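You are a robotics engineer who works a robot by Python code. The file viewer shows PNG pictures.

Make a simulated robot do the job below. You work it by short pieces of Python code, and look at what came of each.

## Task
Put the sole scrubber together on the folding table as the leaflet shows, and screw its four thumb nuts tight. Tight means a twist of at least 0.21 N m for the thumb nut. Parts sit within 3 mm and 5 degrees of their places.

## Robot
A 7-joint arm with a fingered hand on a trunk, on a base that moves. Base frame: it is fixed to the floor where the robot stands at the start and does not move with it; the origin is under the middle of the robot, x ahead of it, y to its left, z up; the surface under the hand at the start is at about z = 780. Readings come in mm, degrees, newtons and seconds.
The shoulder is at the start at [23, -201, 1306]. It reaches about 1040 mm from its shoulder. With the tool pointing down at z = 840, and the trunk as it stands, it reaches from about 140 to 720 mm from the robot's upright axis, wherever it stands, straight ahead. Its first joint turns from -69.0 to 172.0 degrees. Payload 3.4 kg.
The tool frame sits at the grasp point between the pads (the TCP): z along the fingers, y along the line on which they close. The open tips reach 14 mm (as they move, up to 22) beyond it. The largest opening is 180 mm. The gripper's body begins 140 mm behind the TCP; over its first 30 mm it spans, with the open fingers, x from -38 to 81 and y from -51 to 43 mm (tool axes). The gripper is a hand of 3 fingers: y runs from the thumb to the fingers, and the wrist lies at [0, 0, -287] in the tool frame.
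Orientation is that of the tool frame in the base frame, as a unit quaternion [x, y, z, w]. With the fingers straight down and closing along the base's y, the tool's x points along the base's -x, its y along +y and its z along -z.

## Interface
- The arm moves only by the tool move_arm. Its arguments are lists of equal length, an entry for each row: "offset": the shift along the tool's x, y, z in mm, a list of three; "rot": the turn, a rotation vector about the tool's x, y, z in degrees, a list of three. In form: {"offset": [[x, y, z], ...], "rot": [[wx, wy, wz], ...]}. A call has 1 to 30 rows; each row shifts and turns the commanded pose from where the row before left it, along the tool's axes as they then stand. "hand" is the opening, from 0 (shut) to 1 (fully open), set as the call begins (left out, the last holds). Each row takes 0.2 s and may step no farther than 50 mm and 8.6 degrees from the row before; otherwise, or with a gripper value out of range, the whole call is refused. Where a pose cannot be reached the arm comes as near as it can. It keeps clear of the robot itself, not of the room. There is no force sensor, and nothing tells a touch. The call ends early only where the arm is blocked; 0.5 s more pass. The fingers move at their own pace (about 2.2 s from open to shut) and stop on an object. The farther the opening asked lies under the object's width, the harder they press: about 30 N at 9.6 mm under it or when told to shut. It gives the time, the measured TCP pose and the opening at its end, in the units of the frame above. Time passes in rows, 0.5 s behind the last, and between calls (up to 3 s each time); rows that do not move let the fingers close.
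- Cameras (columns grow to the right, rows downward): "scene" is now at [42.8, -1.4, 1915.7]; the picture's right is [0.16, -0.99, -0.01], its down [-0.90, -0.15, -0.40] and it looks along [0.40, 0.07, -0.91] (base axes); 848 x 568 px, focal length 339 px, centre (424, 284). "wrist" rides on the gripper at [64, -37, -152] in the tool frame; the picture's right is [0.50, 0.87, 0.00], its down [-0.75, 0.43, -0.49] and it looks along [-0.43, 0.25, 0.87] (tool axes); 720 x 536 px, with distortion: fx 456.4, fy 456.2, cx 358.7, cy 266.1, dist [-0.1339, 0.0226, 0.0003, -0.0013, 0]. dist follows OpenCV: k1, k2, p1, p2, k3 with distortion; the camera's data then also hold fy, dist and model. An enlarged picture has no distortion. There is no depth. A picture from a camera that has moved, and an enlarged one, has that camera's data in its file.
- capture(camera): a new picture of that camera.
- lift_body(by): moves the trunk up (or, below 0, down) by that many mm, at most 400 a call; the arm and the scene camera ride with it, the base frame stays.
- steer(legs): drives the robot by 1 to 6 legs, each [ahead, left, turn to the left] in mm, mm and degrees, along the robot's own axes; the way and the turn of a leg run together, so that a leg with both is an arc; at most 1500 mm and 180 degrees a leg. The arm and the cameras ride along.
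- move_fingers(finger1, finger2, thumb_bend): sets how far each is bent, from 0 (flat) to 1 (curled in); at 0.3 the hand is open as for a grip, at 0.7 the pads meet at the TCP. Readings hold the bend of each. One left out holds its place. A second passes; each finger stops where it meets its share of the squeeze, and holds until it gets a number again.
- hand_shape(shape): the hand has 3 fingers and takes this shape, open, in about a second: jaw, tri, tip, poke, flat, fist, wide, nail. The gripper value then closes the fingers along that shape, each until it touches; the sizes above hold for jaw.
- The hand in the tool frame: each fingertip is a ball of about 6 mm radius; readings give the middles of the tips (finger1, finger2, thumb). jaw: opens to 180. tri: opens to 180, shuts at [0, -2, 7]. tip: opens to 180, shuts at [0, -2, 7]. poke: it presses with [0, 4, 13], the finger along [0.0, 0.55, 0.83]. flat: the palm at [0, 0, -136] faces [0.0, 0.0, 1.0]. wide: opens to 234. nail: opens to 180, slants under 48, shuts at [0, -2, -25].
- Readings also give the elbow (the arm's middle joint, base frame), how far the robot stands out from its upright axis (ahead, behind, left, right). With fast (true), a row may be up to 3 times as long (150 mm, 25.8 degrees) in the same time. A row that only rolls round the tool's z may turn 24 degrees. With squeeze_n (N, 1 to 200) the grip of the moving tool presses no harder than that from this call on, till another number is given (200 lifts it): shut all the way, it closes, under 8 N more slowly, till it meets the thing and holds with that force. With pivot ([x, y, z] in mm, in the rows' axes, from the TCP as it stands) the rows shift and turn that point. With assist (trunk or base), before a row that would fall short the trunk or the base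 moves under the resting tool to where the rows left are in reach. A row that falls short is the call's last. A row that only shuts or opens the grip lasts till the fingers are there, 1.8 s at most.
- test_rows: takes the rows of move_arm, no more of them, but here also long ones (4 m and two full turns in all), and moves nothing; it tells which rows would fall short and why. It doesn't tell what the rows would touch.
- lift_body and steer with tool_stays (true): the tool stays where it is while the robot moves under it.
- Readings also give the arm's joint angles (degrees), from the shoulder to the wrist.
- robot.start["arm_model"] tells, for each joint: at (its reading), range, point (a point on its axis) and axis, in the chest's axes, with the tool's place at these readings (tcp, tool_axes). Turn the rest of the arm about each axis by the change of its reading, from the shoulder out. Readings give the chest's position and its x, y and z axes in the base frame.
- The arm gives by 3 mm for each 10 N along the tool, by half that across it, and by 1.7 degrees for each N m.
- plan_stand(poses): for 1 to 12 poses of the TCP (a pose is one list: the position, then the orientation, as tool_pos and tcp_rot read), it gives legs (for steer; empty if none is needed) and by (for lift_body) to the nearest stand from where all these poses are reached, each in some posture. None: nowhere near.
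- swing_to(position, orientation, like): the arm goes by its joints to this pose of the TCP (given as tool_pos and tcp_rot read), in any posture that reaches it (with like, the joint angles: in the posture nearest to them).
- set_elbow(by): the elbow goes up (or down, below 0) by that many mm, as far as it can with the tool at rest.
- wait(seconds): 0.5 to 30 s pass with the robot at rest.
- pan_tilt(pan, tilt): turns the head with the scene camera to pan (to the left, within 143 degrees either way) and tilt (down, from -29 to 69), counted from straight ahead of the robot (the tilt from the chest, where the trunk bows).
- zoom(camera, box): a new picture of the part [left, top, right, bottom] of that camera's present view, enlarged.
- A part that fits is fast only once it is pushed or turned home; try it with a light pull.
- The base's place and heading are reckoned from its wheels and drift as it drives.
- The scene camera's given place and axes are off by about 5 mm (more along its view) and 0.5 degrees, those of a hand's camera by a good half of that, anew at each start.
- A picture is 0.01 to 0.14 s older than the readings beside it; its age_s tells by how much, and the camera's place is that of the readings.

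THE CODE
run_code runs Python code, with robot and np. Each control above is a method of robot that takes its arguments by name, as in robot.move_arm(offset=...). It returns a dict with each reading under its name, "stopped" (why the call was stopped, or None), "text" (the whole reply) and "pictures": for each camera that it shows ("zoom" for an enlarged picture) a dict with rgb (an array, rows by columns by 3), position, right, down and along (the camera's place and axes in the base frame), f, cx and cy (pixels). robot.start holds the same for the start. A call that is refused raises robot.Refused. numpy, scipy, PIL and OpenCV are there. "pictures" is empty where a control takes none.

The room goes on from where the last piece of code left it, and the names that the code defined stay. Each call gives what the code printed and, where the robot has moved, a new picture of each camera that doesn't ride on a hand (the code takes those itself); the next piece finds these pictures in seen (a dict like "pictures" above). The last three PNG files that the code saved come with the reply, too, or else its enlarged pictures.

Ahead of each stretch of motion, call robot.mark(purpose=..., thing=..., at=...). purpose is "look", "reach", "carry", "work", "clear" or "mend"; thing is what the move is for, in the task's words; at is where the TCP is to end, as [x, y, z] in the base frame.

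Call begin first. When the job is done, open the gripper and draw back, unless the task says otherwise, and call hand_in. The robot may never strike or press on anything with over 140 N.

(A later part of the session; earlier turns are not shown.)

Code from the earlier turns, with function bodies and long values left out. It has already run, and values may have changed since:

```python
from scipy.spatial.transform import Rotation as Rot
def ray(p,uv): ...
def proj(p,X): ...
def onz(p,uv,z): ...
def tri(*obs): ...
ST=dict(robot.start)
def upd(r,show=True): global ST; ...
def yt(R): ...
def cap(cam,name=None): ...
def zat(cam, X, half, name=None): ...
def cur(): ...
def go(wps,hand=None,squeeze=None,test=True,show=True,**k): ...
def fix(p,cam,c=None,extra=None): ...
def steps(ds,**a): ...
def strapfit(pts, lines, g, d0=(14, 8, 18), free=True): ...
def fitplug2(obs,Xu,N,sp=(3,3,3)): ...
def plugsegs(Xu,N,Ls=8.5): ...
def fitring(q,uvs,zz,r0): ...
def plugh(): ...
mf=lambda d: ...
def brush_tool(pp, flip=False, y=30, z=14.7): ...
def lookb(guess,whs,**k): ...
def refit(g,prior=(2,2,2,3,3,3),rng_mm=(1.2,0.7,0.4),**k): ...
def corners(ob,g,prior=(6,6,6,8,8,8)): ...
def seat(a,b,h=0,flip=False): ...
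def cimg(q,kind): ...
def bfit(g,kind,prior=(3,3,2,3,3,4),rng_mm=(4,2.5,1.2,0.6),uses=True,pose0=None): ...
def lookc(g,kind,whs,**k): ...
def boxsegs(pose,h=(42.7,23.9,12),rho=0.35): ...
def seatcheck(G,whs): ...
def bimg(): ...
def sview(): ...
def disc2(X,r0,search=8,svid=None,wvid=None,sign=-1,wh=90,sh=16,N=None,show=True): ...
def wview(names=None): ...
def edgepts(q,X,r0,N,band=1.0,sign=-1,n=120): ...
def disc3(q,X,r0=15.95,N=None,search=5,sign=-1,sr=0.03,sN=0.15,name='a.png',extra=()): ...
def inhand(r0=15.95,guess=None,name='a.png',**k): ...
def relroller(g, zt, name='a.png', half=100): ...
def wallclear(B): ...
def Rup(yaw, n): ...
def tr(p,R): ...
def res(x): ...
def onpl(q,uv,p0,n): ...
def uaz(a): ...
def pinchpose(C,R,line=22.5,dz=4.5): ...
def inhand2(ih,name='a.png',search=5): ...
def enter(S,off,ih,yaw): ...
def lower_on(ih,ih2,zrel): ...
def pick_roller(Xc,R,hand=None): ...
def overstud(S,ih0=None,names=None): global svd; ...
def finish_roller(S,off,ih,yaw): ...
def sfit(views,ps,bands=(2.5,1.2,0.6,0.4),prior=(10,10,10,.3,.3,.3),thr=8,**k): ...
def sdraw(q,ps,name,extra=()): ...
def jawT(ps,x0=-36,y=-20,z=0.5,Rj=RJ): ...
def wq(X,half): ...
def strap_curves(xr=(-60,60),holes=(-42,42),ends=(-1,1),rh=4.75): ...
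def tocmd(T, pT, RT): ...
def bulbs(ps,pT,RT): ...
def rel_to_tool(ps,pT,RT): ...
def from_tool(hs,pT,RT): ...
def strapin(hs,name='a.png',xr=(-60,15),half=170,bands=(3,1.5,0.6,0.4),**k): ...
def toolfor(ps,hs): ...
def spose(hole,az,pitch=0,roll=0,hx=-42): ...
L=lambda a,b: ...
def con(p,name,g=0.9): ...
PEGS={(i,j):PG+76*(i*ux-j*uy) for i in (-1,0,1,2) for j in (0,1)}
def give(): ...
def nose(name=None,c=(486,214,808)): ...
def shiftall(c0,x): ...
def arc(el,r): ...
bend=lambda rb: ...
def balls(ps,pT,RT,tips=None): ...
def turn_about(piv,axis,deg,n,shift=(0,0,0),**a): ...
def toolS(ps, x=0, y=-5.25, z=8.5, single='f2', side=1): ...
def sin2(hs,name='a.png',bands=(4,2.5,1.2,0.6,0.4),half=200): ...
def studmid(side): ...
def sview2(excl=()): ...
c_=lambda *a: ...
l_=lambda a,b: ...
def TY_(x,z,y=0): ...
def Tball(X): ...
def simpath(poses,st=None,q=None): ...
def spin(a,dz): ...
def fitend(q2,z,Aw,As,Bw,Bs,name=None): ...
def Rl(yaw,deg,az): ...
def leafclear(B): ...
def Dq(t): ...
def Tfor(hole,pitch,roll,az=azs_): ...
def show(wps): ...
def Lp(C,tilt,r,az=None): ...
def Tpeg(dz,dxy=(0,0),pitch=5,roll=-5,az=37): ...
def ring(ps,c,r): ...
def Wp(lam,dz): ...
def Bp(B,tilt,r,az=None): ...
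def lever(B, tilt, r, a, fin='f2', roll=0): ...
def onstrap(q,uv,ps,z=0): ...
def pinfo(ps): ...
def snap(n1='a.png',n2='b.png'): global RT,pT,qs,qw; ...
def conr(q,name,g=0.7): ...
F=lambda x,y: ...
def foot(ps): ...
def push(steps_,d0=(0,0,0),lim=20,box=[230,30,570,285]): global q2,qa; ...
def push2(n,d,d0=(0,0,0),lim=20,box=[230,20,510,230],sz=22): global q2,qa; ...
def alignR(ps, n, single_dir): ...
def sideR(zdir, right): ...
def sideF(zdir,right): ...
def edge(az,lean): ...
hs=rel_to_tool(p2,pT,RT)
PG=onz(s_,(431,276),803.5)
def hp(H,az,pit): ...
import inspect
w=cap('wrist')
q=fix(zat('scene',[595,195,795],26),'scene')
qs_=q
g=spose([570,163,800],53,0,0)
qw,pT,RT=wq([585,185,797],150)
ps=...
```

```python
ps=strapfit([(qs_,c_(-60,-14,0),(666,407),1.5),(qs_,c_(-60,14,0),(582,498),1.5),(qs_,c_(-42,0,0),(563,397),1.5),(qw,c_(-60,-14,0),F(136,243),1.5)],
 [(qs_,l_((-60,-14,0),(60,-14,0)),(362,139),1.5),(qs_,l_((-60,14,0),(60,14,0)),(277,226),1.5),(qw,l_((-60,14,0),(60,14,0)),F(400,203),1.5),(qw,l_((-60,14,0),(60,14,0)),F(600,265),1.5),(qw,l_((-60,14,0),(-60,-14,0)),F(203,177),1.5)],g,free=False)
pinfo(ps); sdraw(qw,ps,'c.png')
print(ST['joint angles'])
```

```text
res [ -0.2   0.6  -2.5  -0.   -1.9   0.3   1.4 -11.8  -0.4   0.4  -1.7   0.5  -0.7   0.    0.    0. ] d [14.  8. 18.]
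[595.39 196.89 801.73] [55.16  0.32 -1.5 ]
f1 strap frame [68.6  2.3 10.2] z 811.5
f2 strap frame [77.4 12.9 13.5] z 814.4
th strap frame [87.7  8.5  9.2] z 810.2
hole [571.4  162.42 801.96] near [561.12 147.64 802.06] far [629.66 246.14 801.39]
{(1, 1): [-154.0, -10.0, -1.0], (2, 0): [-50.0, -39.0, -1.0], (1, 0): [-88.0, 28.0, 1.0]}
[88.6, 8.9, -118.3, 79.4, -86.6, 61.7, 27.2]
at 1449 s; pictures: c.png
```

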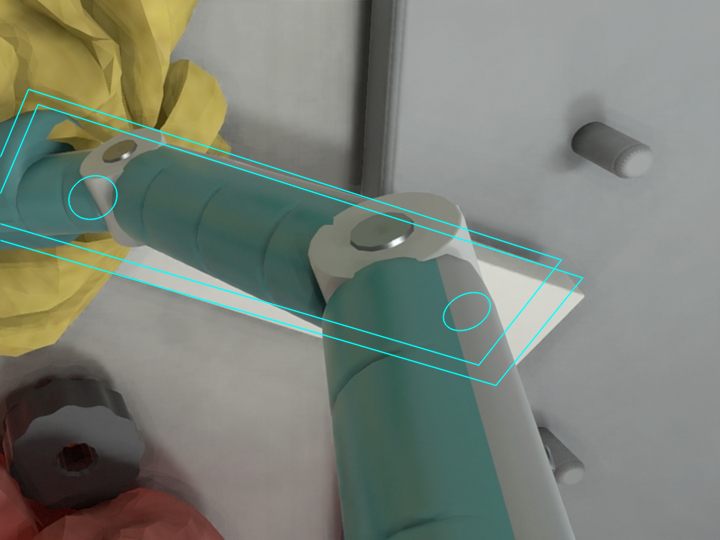

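```python
pts_=[(qs_,c_(-60,-14,0),(666,407),1.5),(qs_,c_(-60,14,0),(582,498),1.5),(qs_,c_(-42,0,0),(563,397),1.5),(qw,c_(-60,-14,0),F(136,243),3)]
lns_=[(qs_,l_((-60,-14,0),(60,-14,0)),(362,139),1.5),(qs_,l_((-60,14,0),(60,14,0)),(277,226),1.5),(qw,l_((-60,14,0),(60,14,0)),F(400,203),3),(qw,l_((-60,14,0),(60,14,0)),F(600,265),3),(qw,l_((-60,14,0),(-60,-14,0)),F(203,177),3),(qw,c_ and l_((-60,-14,0),(60,-14,0)),F(243,277),3)]
for pit,ro in [(10,0),(10,15),(10,-15),(0,20),(20,0)]:
    p_=strapfit(pts_,lns_,spose([570,163,808],53,pit,ro),free=False); print(p_[0],p_[1].as_euler('ZYX',degrees=True), p_[0]+p_[1].apply([-42,0,0]))
print('corner tri',tri([(qs_,(666,407)),(qw,F(136,243))]) if True else 0)
for nm,X in [('peg',PG)]: print(proj(qs_,X),proj(qw,X))
```

```text
res [ 0.5  0.2 -1.9  0.2 -1.4  0.2  2.  -5.  -0.6  0.7 -0.6  0.6 -1.3 -5.3  0.   0.   0. ] d [14.  8. 18.]
[595.17 196.78 802.27] [55.25  0.44 -2.77] [571.23 162.28 802.6 ]
res [ 0.5  0.2 -1.9  0.2 -1.4  0.2  2.  -5.  -0.6  0.7 -0.6  0.6 -1.3 -5.3  0.   0.   0. ] d [14.  8. 18.]
[595.17 196.78 802.27] [55.25  0.44 -2.77] [571.23 162.28 802.6 ]
res [ 0.5  0.2 -1.9  0.2 -1.4  0.2  2.  -5.  -0.6  0.7 -0.6  0.6 -1.3 -5.3  0.   0.   0. ] d [14.  8. 18.]
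[595.17 196.78 802.27] [55.25  0.44 -2.77] [571.23 162.28 802.6 ]
res [ 0.5 -1.5 -1.2  2.6 -1.2  0.4  6.1 -0.2 -2.5  1.6 -1.7  0.6 -0.1 -1.3  0.   0.   0. ] d [14.  8. 18.]
[594.48 196.9  804.61] [ 55.59  -1.07 -17.4 ] [570.74 162.26 803.82]
res [ 0.5  0.2 -1.9  0.2 -1.4  0.2  2.  -5.  -0.6  0.7 -0.6  0.6 -1.3 -5.3  0.   0.   0. ] d [14.  8. 18.]
[595.17 196.78 802.27] [55.25  0.44 -2.77] [571.23 162.28 802.6 ]
Traceback (most recent call last):
  File "code669", line 5, in <module>
    print('corner tri',tri([(qs_,(666,407)),(qw,F(136,243))]) if True else 0)
                       ~~~^^^^^^^^^^^^^^^^^^^^^^^^^^^^^^^^^^^
  File "code6", line 29, in tri
    o,d=ray(p,uv); M=np.eye(3)-np.outer(d,d); A+=M;b+=M@o; rs.append((o,M))
        ~~~^^^^^^
  File "code6", line 9, in ray
    fy=p.get('fy',p['f']) or p['f']
       ^^^^^
AttributeError: 'tuple' object has no attribute 'get'
at 1449 s; pictures: none, as the robot has not moved
```

```python
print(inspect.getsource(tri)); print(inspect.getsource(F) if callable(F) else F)
print(proj(qs_,PG),proj(qw,PG),'seen',(716,294),F(85,377))
print(tri(qs_,(716,294),qw,F(85,377)) if False else '')
def tri2(prs):
    A=np.zeros((3,3));b=np.zeros(3);rs=[]
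    for p,uv in prs:
        o,d=ray(p,uv); d=d/np.linalg.norm(d); M=np.eye(3)-np.outer(d,d); A+=M;b+=M@o; rs.append((o,M))
    X=np.linalg.solve(A,b); return X,[round(float(np.linalg.norm(M@(X-o))),2) for o,M in rs]
print('peg',tri2([(qs_,(716,294)),(qw,F(85,377))]))
print('corner',tri2([(qs_,(666,407)),(qw,F(136,243))]))
print('nut hole',onz(qw,F(643,80),797))
q=fix(zat('scene',[595,195,795],26),'scene'); con(q,'a.png',0.8)
qw2,pT,RT=wq([585,185,797],150); conr(qw2,'b.png',0.8)
```

```text
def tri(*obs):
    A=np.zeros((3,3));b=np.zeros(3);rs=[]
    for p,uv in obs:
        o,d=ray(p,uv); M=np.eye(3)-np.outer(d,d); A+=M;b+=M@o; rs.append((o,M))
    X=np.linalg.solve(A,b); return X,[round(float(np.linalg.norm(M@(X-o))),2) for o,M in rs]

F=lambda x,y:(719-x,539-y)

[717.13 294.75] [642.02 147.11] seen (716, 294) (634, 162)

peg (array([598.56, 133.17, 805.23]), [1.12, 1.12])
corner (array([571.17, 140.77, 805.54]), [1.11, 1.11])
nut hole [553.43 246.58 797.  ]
at 1449 s; pictures: a.png, b.png
```

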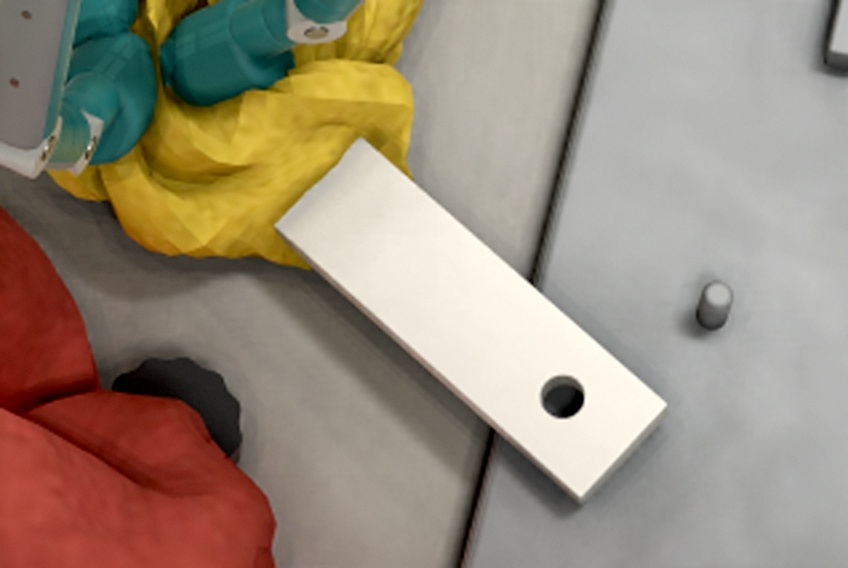

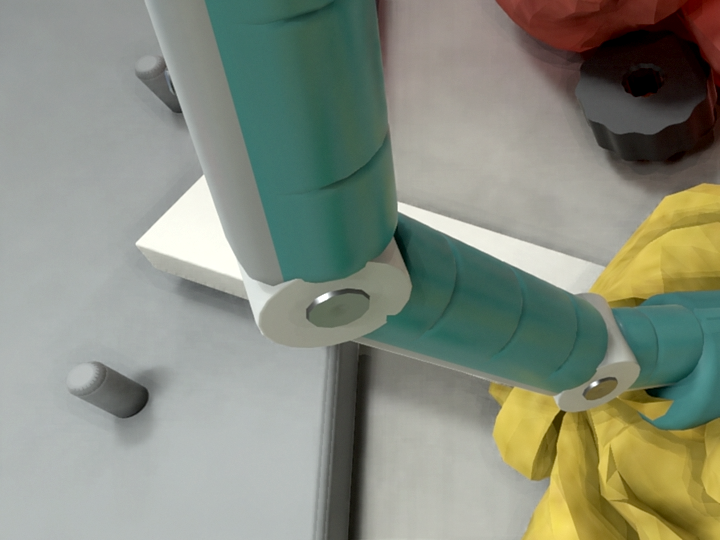

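```python
robot.mark(purpose='mend',thing='second strap caught in the yellow shirt',at=[571,162,800])
def sidepose(ps,x=-43,lean=35,dz=-4.5,r=20):
    az=ps[1].as_euler('ZYX',degrees=True)[0]
    zdir=uaz(az)*np.sin(np.radians(lean))+np.array([0,0,-np.cos(np.radians(lean))])
    R_=sideF(zdir,uaz(az-90))
    B=ps[0]+ps[1].apply([x,0,dz])
    return (B-R_.apply([0,r/2,7]),R_)
ps=spose([571,162,800],55,0,0)
pT_,R_=sidepose(ps); print(pT_,yt(R_))
simpath([(cur()[0]+[0,0,25],cur()[1]),(pT_+[0,0,35],R_),(pT_,R_)])
r=robot.move_fingers(finger1=0.63,finger2=0.63,thumb_bend=0.63); upd(r,True); print(ST['bend'])
go([(cur()[0]+[0,0,28],cur()[1]),(pT_+[0,0,38],R_)],v=25,w=6)
q=fix(zat('scene',[595,195,795],30),'scene'); con(q,'a.png',0.8)
qw,pT,RT=wq([585,185,797],170); conr(qw,'b.png',0.8)
```

```text
[572.82 164.6  806.97] (145.0, [28.67, -20.08, 0.0])
[631. 268. 843.] (133.0, [0.0, 0.0, 0.0]) [  91.   11. -117.   82.  -86.   63.   28.] 0.0 {'right': (620, 'elbow'), 'left': (135, 'wrist'), 'far': (235, 'wrist'), 'table': (180, 'hand')}
[573. 165. 842.] (145.0, [28.67, -20.08, 0.0]) [  90.   47. -123.  122. -137.   32.   44.] 0.0 {'right': (389, 'elbow'), 'left': (330, 'hand'), 'far': (345, 'cam'), 'table': (149, 'hand')}
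[573. 165. 807.] (145.0, [28.67, -20.08, 0.0]) [  84.   46. -122.  118. -142.   31.   46.] 0.1 {'right': (396, 'elbow'), 'left': (330, 'hand'), 'far': (345, 'cam'), 'table': (114, 'hand')}
t 1450.1 stop None pos [631.3, 267.8, 817.7] yaw/tilt (133.33, [0.05, 0.11, 0.0]) gap 22.3 bend [0.63, 0.63, 0.63] 
  tips [[17.2, 11.1, 8.0], [-18.8, 11.2, 8.0], [-0.4, -22.7, 7.0]] 
  q [88.6, 8.9, -118.2, 79.4, -86.6, 61.6, 27.2] elb [558.9, -38.4, 1276.5] base [145.9, 193.8, 0.4] chest [154.3, 191.4, 1303.1]
[0.63, 0.63, 0.63]
t 1452.6 stop None pos [574.1, 164.9, 844.0] yaw/tilt (144.99, [28.59, -19.64, 0.0]) gap 22.7 bend [0.63, 0.63, 0.63] 
  tips [[18.8, 11.1, 6.8], [-18.8, 11.2, 8.0], [-0.4, -22.7, 7.0]] 
  q [88.4, 46.7, -121.0, 121.8, -135.9, 34.4, 43.1] elb [456.6, -268.3, 1275.7] base [145.9, 193.8, 0.4] chest [153.2, 187.7, 1302.0]
  cmd [572.82 164.6  844.97] (145.0, [28.67, -20.08, 0.0]) meas-cmd [ 1.28  0.3  -0.97] [-0.09  0.43  0.09]
at 1453 s; pictures: scene, a.png, b.png
```

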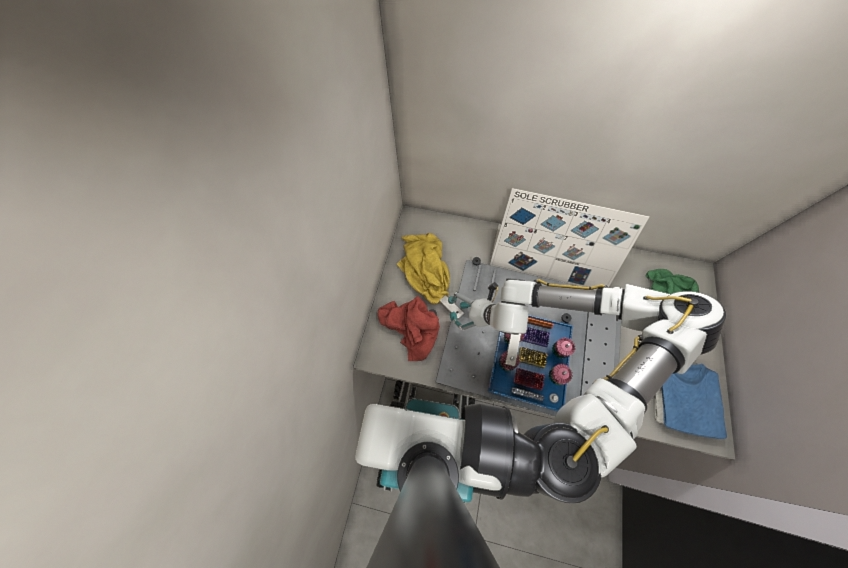

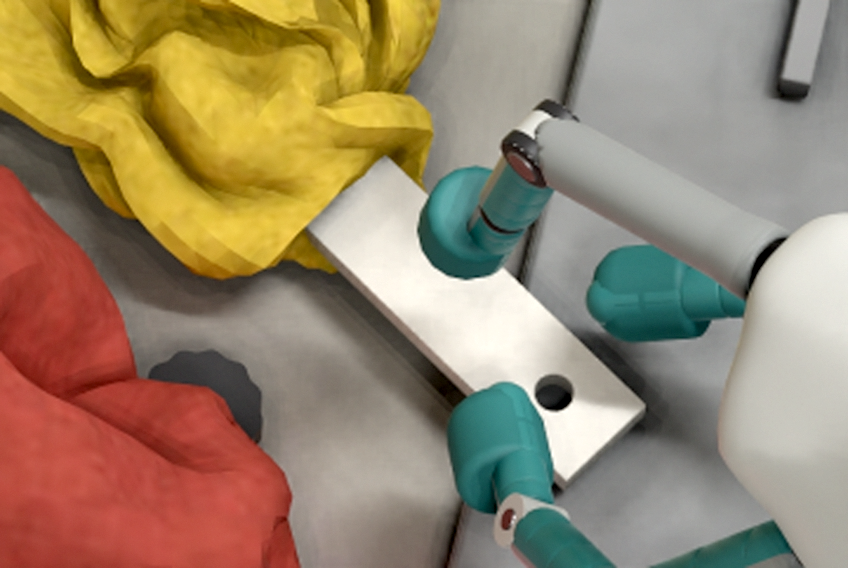

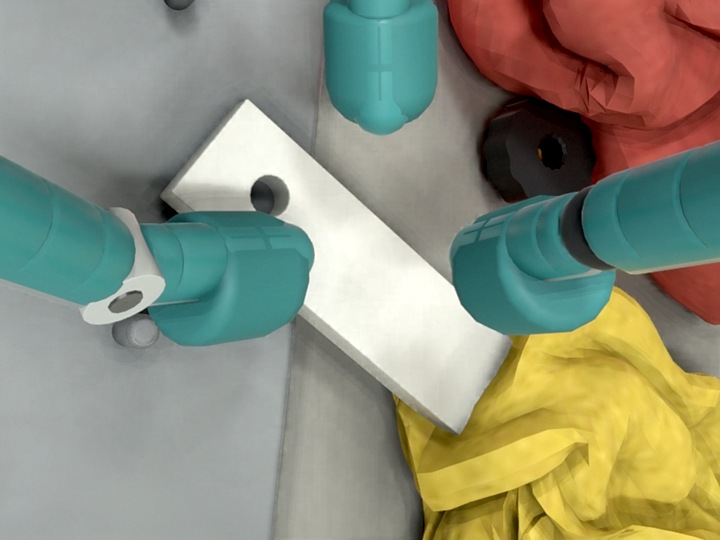

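```python
pts_=[(q,c_(-60,-14,0),(646,409),2),(q,c_(-60,14,0),(565,483),2),(q,c_(-42,0,0),(554,392),2),(qw,c_(-60,-14,0),F(164,190),2),(qw,c_(-60,14,0),F(246,99),2),(qw,c_(-42,0,0),F(269,195),2)]
lns_=[(q,l_((-60,-14,0),(60,-14,0)),(386,158),2),(q,l_((-60,14,0),(60,14,0)),(307,228),2),(qw,l_((-60,14,0),(60,14,0)),F(512,340),2),(qw,l_((-60,-14,0),(60,-14,0)),F(460,432),2)]
ps=strapfit(pts_,lns_,spose([570,163,799],55,-5,0),free=False); pinfo(ps); sdraw(qw,ps,'c.png')
print(tri((q,(646,409)),(qw,F(164,190))),tri((q,(554,392)),(qw,F(269,195))),tri((q,(565,483)),(qw,F(246,99))))
print('peg wrist',onz(qw,F(141,332),803.5))
```

```text
res [-0.2 -0.4  0.2 -0.2 -0.3  1.1 -1.7 -0.5  0.3  0.7  0.9  0.1 -0.5  0.3  1.  -1.6  0.   0.   0. ] d [14.  8. 18.]
[595.98 192.99 798.88] [52.76 -0.38  0.97]
f1 strap frame [-39.9 -17.9  33.7] z 832.0
f2 strap frame [-40.8  19.6  32.2] z 831.1
th strap frame [-12.6   2.6  52.3] z 851.2
hole [570.57 159.55 798.6 ] near [559.68 145.22 798.48] far [632.29 240.76 799.28]
{(1, 1): [-151.0, -13.0, 4.0], (2, 0): [-46.0, -38.0, 4.0], (1, 0): [-86.0, 27.0, 3.0]}
(array([570.69, 136.41, 797.57]), [0.25, 0.25]) (array([570.72, 159.5 , 799.83]), [0.0, 0.0]) (array([548.66, 153.88, 798.24]), [0.13, 0.13])
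peg wrist [600.25 131.17 803.5 ]
at 1453 s; pictures: c.png
```

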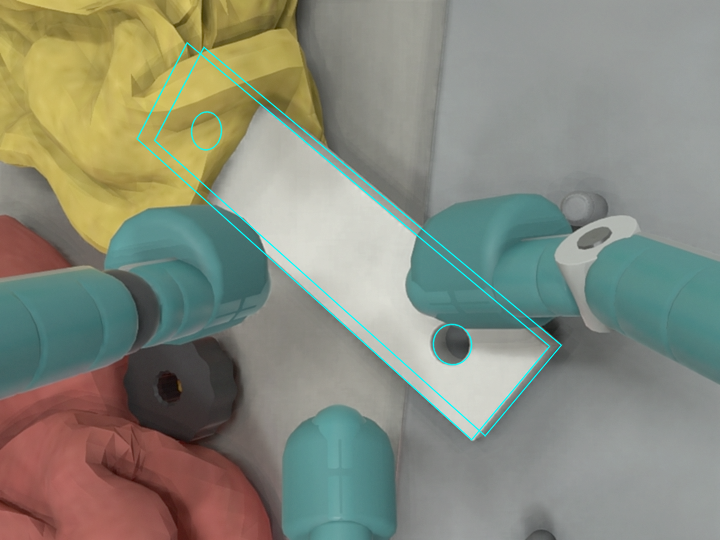

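```python
pT_,R_=sidepose(ps,x=-16,lean=25,dz=-2.6,r=23); print(pT_,yt(R_))
r=robot.move_fingers(finger1=0.605,finger2=0.605,thumb_bend=0.6); upd(r,False)
go([(pT_+[-1,-0.3,16],R_),(pT_+[-1,-0.3,1],R_)],v=16,w=4,blend=8)
qw,pT,RT=wq([585,185,797],170); conr(qw,'b.png',0.8); balls(ps,pT,RT)
q=fix(zat('scene',[595,195,795],30),'scene'); con(q,'a.png',0.8)
```

```text
[590.79 186.24 807.37] (142.76, [19.9, -15.13, 0.0])
t 1455.2 stop None pos [592.7, 186.2, 810.0] yaw/tilt (142.72, [19.56, -15.38, 0.0]) gap 32.7 bend [0.61, 0.6, 0.6] 
  tips [[24.8, 12.2, 7.3], [-24.5, 14.7, 8.2], [0.6, -29.2, 8.0]] 
  q [88.3, 34.7, -121.4, 111.6, -124.4, 40.4, 41.4] elb [504.1, -200.6, 1276.0] base [145.9, 193.7, 0.4] chest [153.4, 190.0, 1305.5]
  cmd [589.79 185.94 808.37] (142.76, [19.9, -15.13, 0.0]) meas-cmd [2.91 0.26 1.63] [-0.32 -0.23 -0.12]
f1 strap frame [-16.6 -23.9   1.9] z 800.3
f2 strap frame [-18.4  25.3  -0.9] z 798.2
th strap frame [21.4  0.5 18. ] z 817.0
at 1455 s; pictures: scene, b.png, a.png
```

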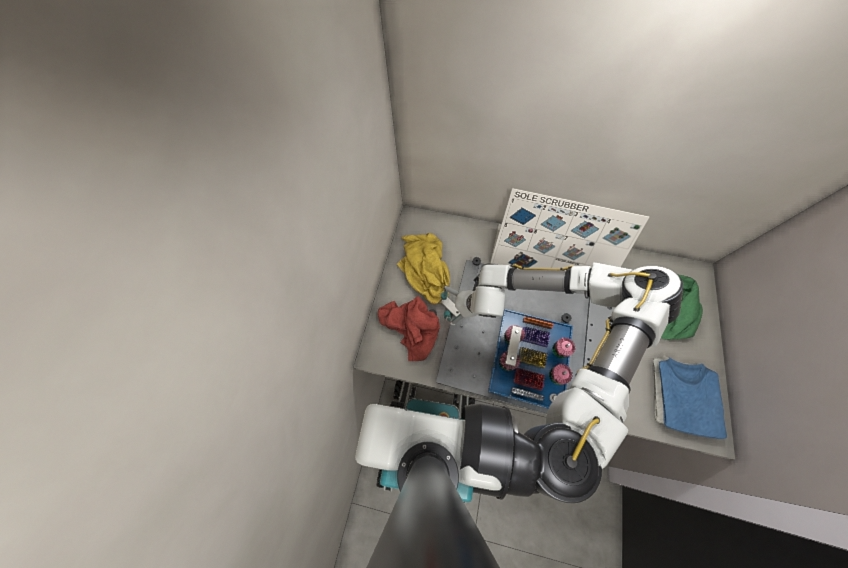

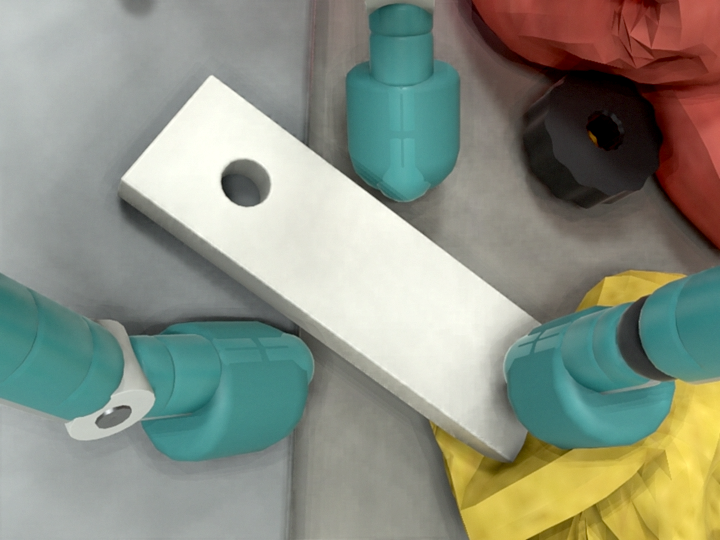

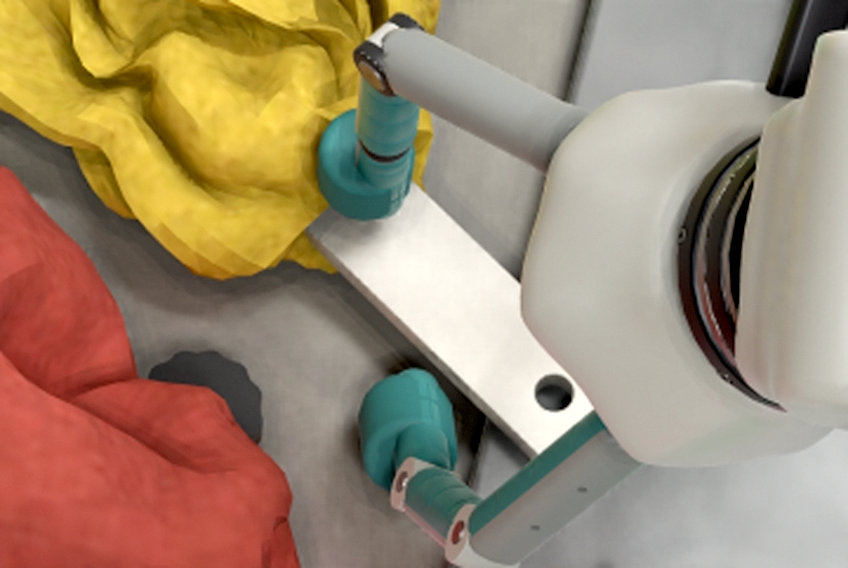

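```python
steps([uaz(52.8)*7+[0,0,2],uaz(52.8)*6+[0,0,-1],[0,0,-3.5],[0,0,0]])
qw,pT,RT=wq([595,190,797],170); balls(ps,pT,RT); print(give())
conr(qw,'b.png',0.8)
```

```text
t 1456.7 stop None pos [598.7, 196.9, 807.2] yaw/tilt (142.83, [19.84, -15.32, 0.0]) gap 31.2 bend [0.62, 0.6, 0.6] 
  tips [[22.2, 11.0, 5.7], [-24.5, 14.7, 8.2], [0.2, -28.7, 6.9]] 
  q [87.6, 33.0, -120.8, 109.4, -123.6, 40.1, 40.7] elb [511.0, -188.2, 1268.4] base [145.9, 193.9, 0.4] chest [154.2, 190.3, 1304.2]
  cmd [597.65 196.29 805.87] (142.76, [19.9, -15.13, 0.0]) meas-cmd [1.05 0.61 1.33] [-0.08 -0.22  0.02]
f1 strap frame [ -1.8 -19.8  -0.5] z 798.0
f2 strap frame [-4.2 26.8 -5.3] z 794.0
th strap frame [34.7  2.6 14.5] z 813.7
[1.05 0.61 1.33]
at 1457 s; pictures: scene, b.png
```

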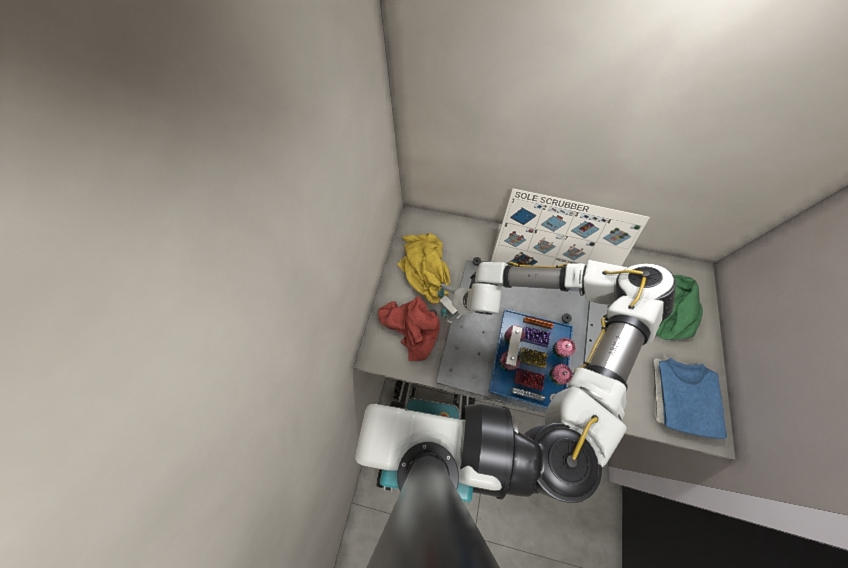

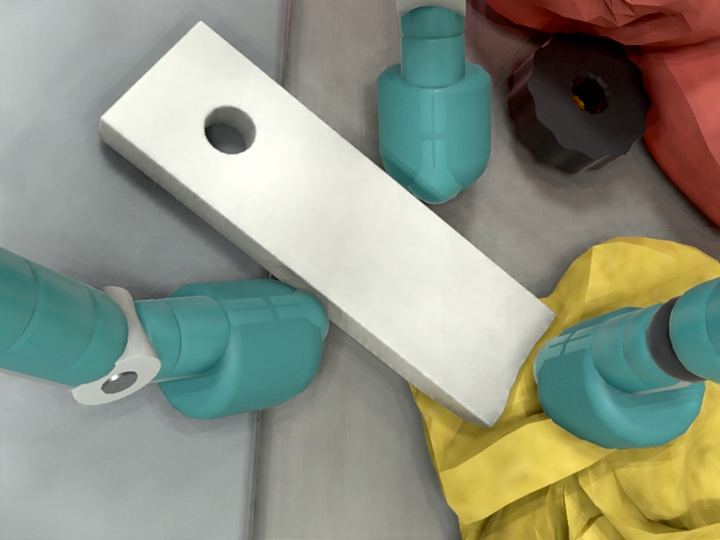

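```python
r=robot.move_fingers(thumb_bend=0.54); upd(r,False)
steps([uaz(52.8)*5+uaz(-37)*1+[0,0,1.5],uaz(52.8)*5+uaz(-37)*1+[0,0,-0.5],[0,0,0]],squeeze_n=25)
pT,RT=np.array(ST['tool_pos']),Rot.from_quat(ST['tcp_rot']); balls(ps,pT,RT); print(give())
r=robot.move_fingers(finger1=0.665,finger2=0.665); upd(r,True)
hs_,ps2=None,None
qw,pT,RT=wq([595,190,797],170); conr(qw,'b.png',0.8)
ps2=sfit([(qw,0.12)],ps,bands=(4,2.5,1.2,0.6,0.4),prior=(6,6,3,.15,.15,.3),xr=(-60,15),holes=(-42,),ends=(-1,)); sdraw(qw,ps2,'c.png'); balls(ps2,pT,RT)
```

```text
t 1460.5 stop None pos [605.4, 202.4, 807.3] yaw/tilt (142.72, [19.79, -15.09, 0.0]) gap 45.1 bend [0.6, 0.6, 0.54] 
  tips [[25.1, 11.7, 8.5], [-24.5, 14.7, 8.2], [-0.3, -41.3, 7.4]] 
  q [87.5, 32.2, -120.6, 108.0, -122.2, 39.6, 39.8] elb [510.1, -184.8, 1268.2] base [145.8, 193.7, 0.4] chest [154.5, 189.9, 1304.1]
  cmd [605.3  203.05 806.87] (142.76, [19.9, -15.13, 0.0]) meas-cmd [ 0.1  -0.65  0.43] [-0.11  0.06 -0.04]
f1 strap frame [  6.1 -27.   -3.8] z 794.7
f2 strap frame [ 3.3 22.6 -5.6] z 793.7
th strap frame [53.9 -1.2 18.8] z 818.0
[ 0.1  -0.65  0.43]
t 1461.7 stop None pos [605.3, 202.6, 807.3] yaw/tilt (142.72, [19.79, -15.09, 0.0]) gap 38.0 bend [0.64, 0.64, 0.54] 
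  tips [[16.4, 8.2, 8.6], [-17.8, 7.8, 8.9], [-0.3, -41.3, 7.4]] 
  q [87.5, 32.2, -120.6, 108.0, -122.2, 39.7, 39.8] elb [510.1, -184.8, 1268.2] base [145.9, 193.8, 0.4] chest [154.5, 189.8, 1304.2]
strap [596.41 192.63 798.61] yaw/pitch/roll [54.   2.3 -0.9] n [58] med 0.03
f1 strap frame [ 10.6 -17.2  -2.9] z 795.5
f2 strap frame [11.9 17.  -2.4] z 795.5
th strap frame [54.4 -1.9 21.1] z 817.6
at 1462 s; pictures: scene, b.png, c.png
```

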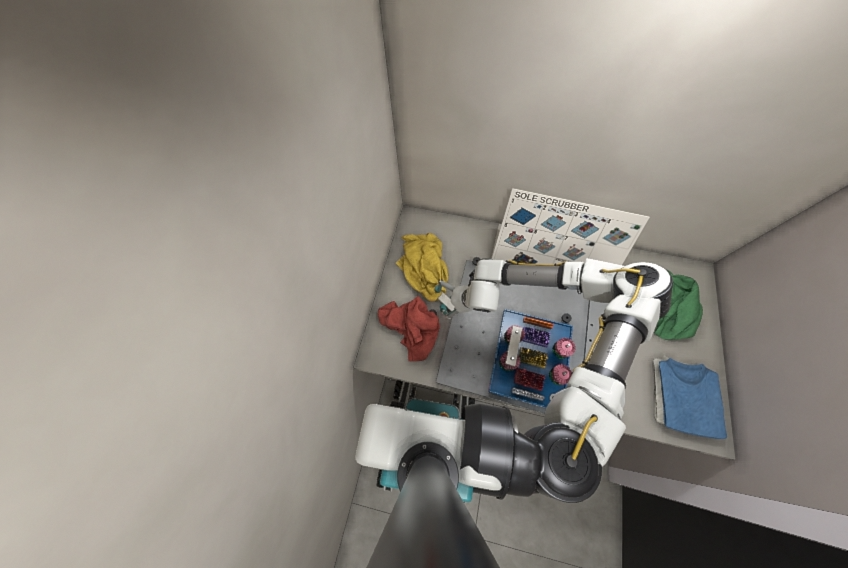

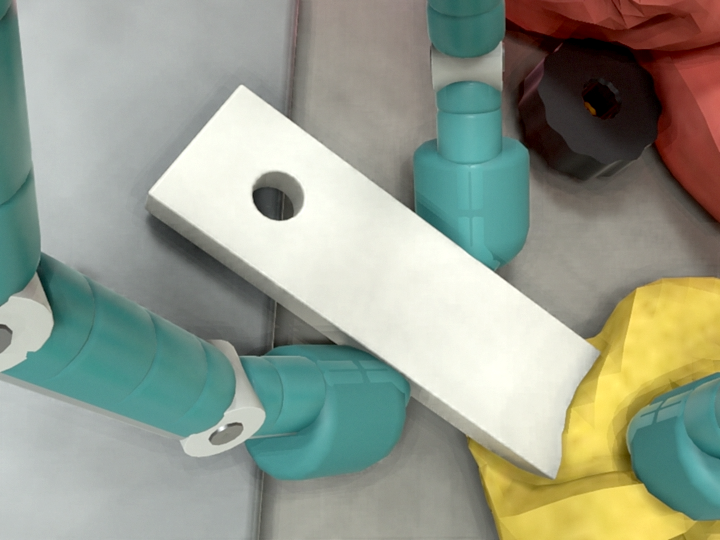

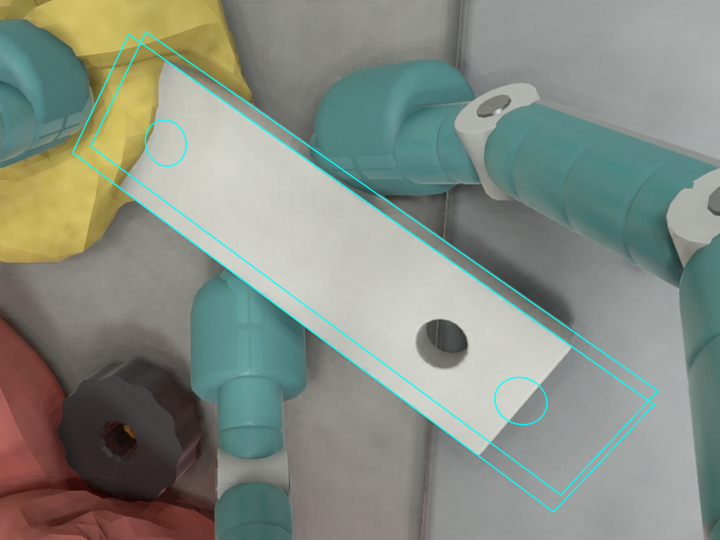

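```python
pts_=[(qw,c_(-60,-14,0),F(149,193),2),(qw,c_(-60,14,0),F(241,85),2),(qw,c_(-42,0,0),F(278,195),2)]
lns_=[(qw,l_((-60,14,0),(60,14,0)),F(598,351),2),(qw,l_((-60,-14,0),(60,-14,0)),F(555,476),2)]
ps2=strapfit(pts_,lns_,spose([580,172,803],55,3,0),free=False)
ps2=sfit([(qw,0.12)],ps2,bands=(1.2,0.6,0.4),prior=(6,6,6,.15,.15,.3),xr=(-60,15),holes=(-42,),ends=(-1,)); sdraw(qw,ps2,'c.png'); balls(ps2,pT,RT); pinfo(ps2)
q=fix(zat('scene',[595,195,795],30),'scene'); sdraw(q,ps2,'a.png')
```

```text
res [-0.3  0.2  0.3  0.   0.  -0.2  0.2 -0.2  0.   0.   0. ] d [14.  8. 18.]
strap [607.23 206.43 799.71] yaw/pitch/roll [53.9  1.9 -2. ] n [115] med 0.06
f1 strap frame [ -6.9 -16.4  -5. ] z 795.5
f2 strap frame [-5.7 17.7 -3.8] z 795.5
th strap frame [37.  -1.5 19.1] z 817.6
[607.23 206.43 799.71] [53.89  1.87 -2.03]
f1 strap frame [ -8.3 -16.9  -4.5] z 796.1
f2 strap frame [-7.1 17.3 -3.4] z 795.9
th strap frame [35.7 -1.9 19.4] z 818.0
hole [582.48 172.52 801.08] near [571.88 157.98 801.67] far [642.57 254.87 797.75]
{(1, 1): [-168.0, -9.0, -4.0], (2, 0): [-64.0, -36.0, -1.0], (1, 0): [-103.0, 30.0, -0.0]}
at 1462 s; pictures: c.png, a.png
```

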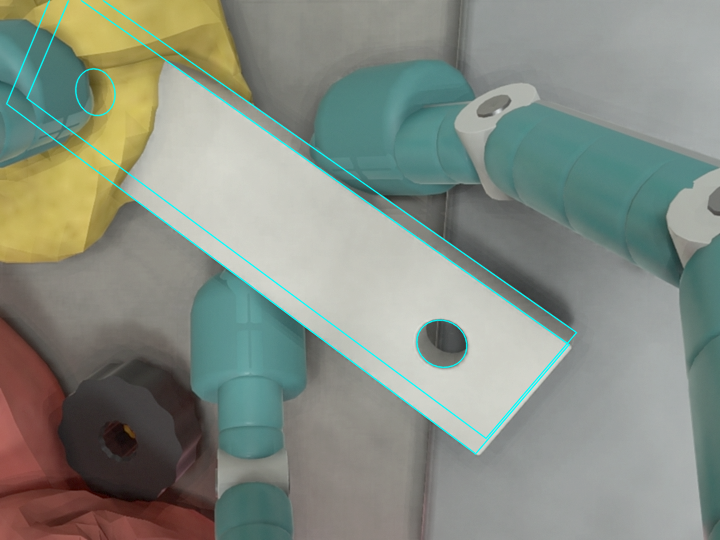

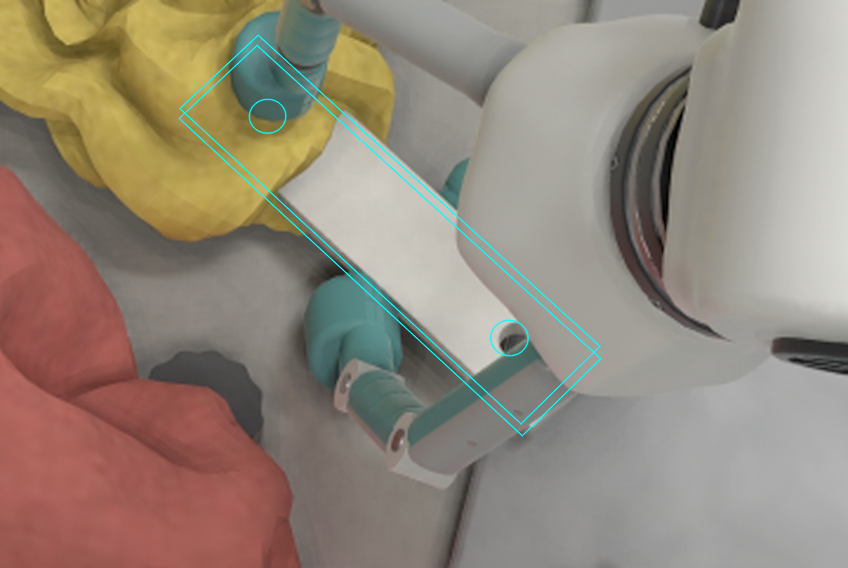

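```python
hs=rel_to_tool(ps2,pT,RT)
robot.mark(purpose='mend',thing='second strap: its free hole onto a peg of the mat',at=[606,158,815])
A=hp([584,170,818],55,0); B=hp([PG[0],PG[1],816],76,-2)
simpath([A,B])
go([A,B],v=16,w=4,blend=10)
def sin3(name='c.png'):
    global hs,ps2,qw
    pT,RT=np.array(ST['tool_pos']),Rot.from_quat(ST['tcp_rot'])
    qw,pT,RT=wq(from_tool(hs,pT,RT)[0]+from_tool(hs,pT,RT)[1].apply([-15,0,0]),170)
    ps2=sfit([(qw,0.12)],from_tool(hs,pT,RT),bands=(4,2.5,1.2,0.6,0.4),prior=(6,6,6,.15,.15,.3),xr=(-60,15),holes=(-42,),ends=(-1,)); sdraw(qw,ps2,name); balls(ps2,pT,RT); hs=rel_to_tool(ps2,pT,RT); print('hole',ps2[0]+ps2[1].apply([-42,0,0]))
sin3()
q=fix(zat('scene',[605,185,795],36),'scene'); con(q,'a.png',0.8)
```

```text
[607. 202. 825.] (143.28, [22.87, -14.24, 0.0]) [  90.   36. -122.  109. -117.   35.   34.] 0.2 {'right': (455, 'elbow'), 'left': (276, 'hand'), 'far': (298, 'cam'), 'table': (144, 'hand')}
[610. 169. 824.] (164.31, [28.39, -5.57, 0.0]) [  90.   42. -128.  101.  -81.   26.  -26.] 0.0 {'right': (416, 'elbow'), 'left': (318, 'cam'), 'far': (271, 'cam'), 'table': (141, 'hand')}
t 1464.1 stop None pos [610.1, 170.3, 824.1] yaw/tilt (164.21, [28.55, -5.71, 0.0]) gap 39.3 bend [0.64, 0.64, 0.54] 
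  tips [[16.5, 9.2, 8.3], [-17.7, 8.8, 9.1], [-0.3, -41.3, 7.4]] 
  q [89.3, 42.6, -124.5, 102.4, -85.2, 28.4, -22.0] elb [475.1, -246.2, 1268.2] base [145.9, 193.8, 0.4] chest [156.4, 188.4, 1294.0]
  cmd [609.63 169.19 824.37] (164.31, [28.39, -5.57, 0.0]) meas-cmd [ 0.47  1.11 -0.27] [ 0.17 -0.09 -0.11]
strap [609.78 171.8  815.88] yaw/pitch/roll [76.3  3.1 -0.7] n [110] med 0.12
f1 strap frame [ -7.1 -16.2  -5.2] z 811.3
f2 strap frame [-5.6 18.  -3.9] z 812.1
th strap frame [35.5 -1.7 23.3] z 837.2
hole [599.82 131.07 818.17]
at 1464 s; pictures: scene, c.png, a.png
```

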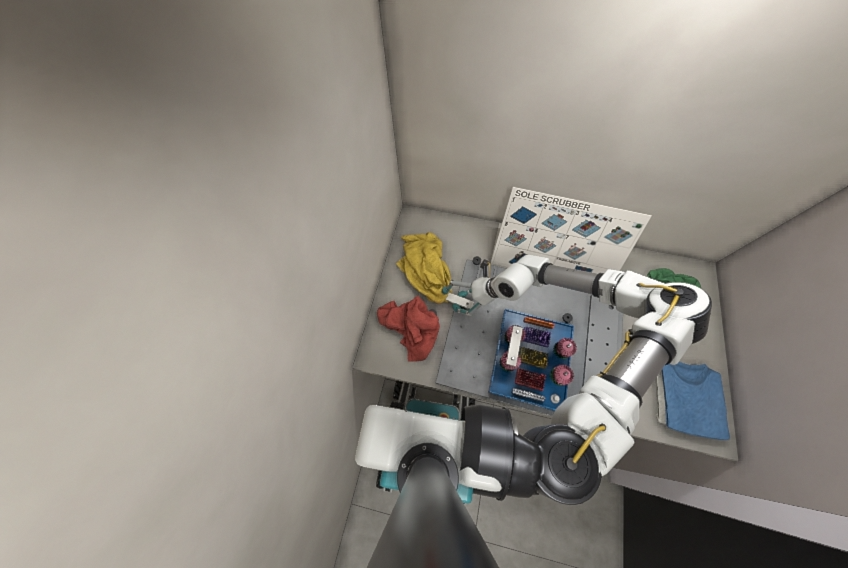

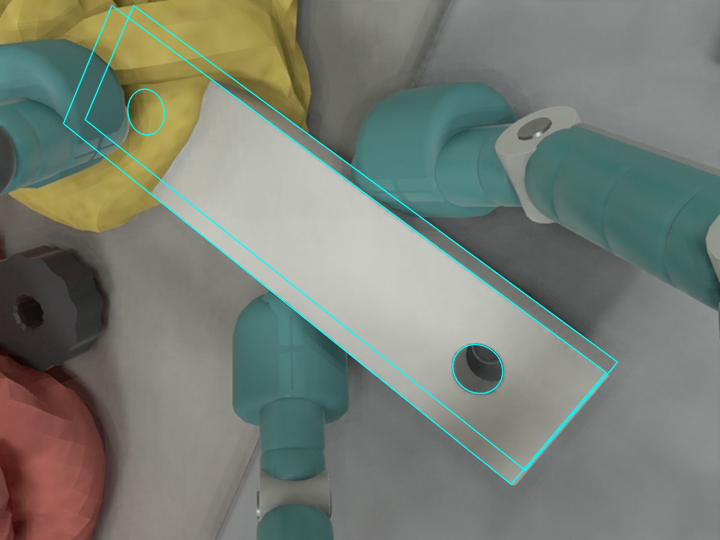

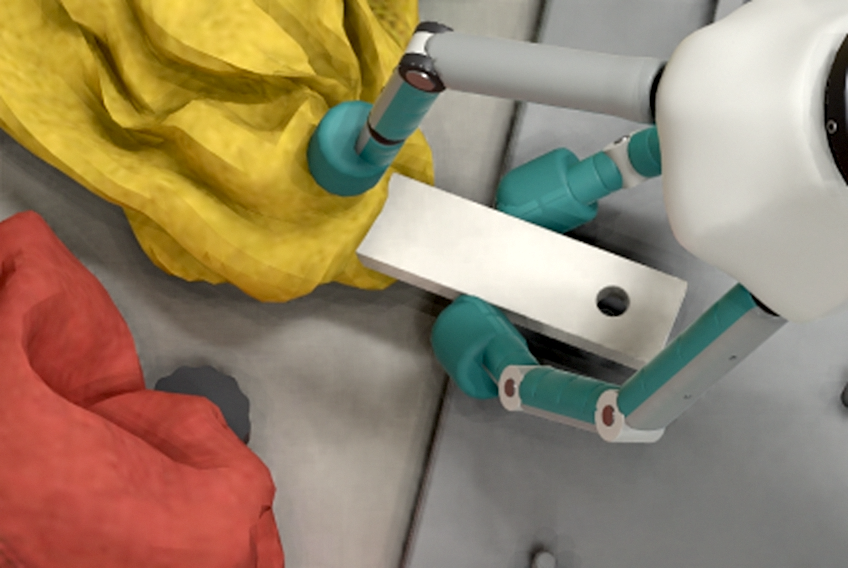

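```python
off=np.array([600.0,131.5])-(ps2[0]+ps2[1].apply([-42,0,0]))[:2]
gv=give(); gv[2]=0
A=hp([600.0,131.5,808],76,1); B=hp([600.0,131.5,800.5],76,-3)
go([(A[0]-gv*0.7,A[1]),(B[0]-gv*0.7,B[1])],v=7,w=3,blend=3)
sin3()
q=fix(zat('scene',[605,185,795],36),'scene'); con(q,'a.png',0.8)
```

```text
t 1465.7 stop None pos [611.0, 167.0, 811.3] yaw/tilt (163.72, [34.35, -7.26, 0.0]) gap 37.6 bend [0.64, 0.64, 0.54] 
  tips [[16.4, 7.6, 8.2], [-17.6, 8.0, 9.2], [-0.3, -41.3, 7.4]] 
  q [82.3, 47.0, -121.1, 100.8, -79.3, 23.4, -34.2] elb [453.5, -266.1, 1236.5] base [145.9, 193.8, 0.4] chest [154.6, 188.2, 1293.8]
  cmd [609.25 167.66 810.09] (163.89, [34.6, -6.75, 0.0]) meas-cmd [ 1.75 -0.66  1.21] [-0.23 -0.39 -0.3 ]
strap [611.08 171.14 807.04] yaw/pitch/roll [75.7  1.6 -3.3] n [115] med 0.02
f1 strap frame [ -6.6 -15.1  -8.2] z 799.9
f2 strap frame [-5.7 18.8 -5.7] z 800.5
th strap frame [32.5 -2.3 23.1] z 829.3
hole [600.73 130.45 808.22]
at 1466 s; pictures: scene, c.png, a.png
```

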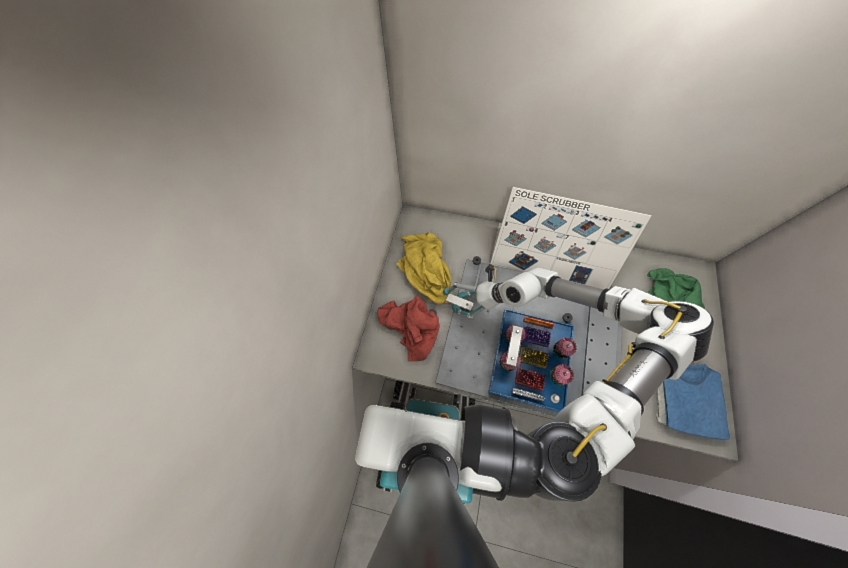

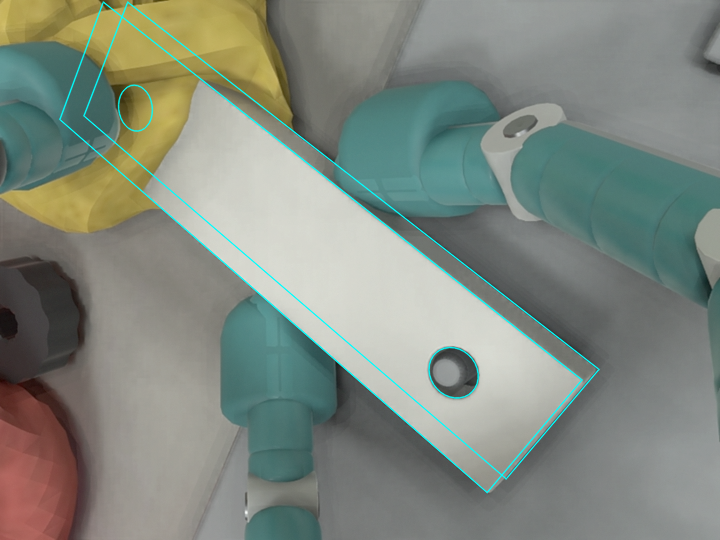

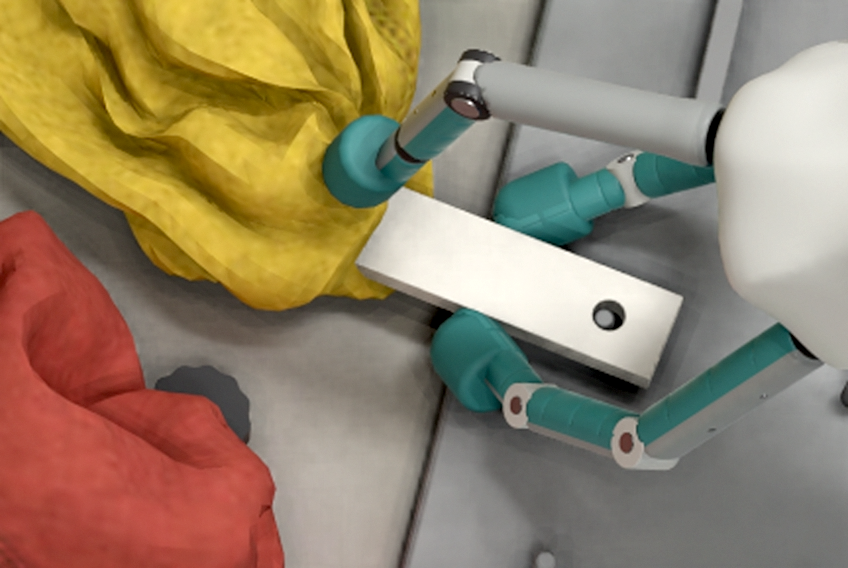

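```python
steps([[-0.7,1.8,0],[0,0,0]],show=False)
sin3()
r=robot.move_fingers(finger1=0.625,finger2=0.625); upd(r,False)
r=robot.move_fingers(finger1=0.59,finger2=0.59); upd(r,True)
qw,pT,RT=wq([605,165,797],170); conr(qw,'b.png',0.8)
q=fix(zat('scene',[605,185,795],36),'scene'); con(q,'a.png',0.8)
```

```text
strap [610.94 171.37 807.04] yaw/pitch/roll [75.9  1.4 -3.2] n [115] med 0.07
f1 strap frame [ -7.3 -16.6  -7.8] z 800.4
f2 strap frame [-6.7 18.9 -6.2] z 800.0
th strap frame [32.9 -2.2 23.2] z 829.5
hole [600.72 130.65 808.09]
t 1469.2 stop None pos [611.2, 167.7, 814.4] yaw/tilt (163.82, [34.47, -7.49, 0.0]) gap 41.7 bend [0.61, 0.64, 0.54] 
  tips [[24.0, 9.0, 10.1], [-15.0, 14.2, 7.6], [-0.3, -41.3, 7.4]] 
  q [82.7, 46.9, -121.2, 101.1, -79.9, 23.2, -33.4] elb [453.1, -268.7, 1236.2] base [145.8, 193.7, 0.4] chest [154.1, 187.8, 1293.8]
at 1469 s; pictures: scene, c.png, b.png, a.png
```

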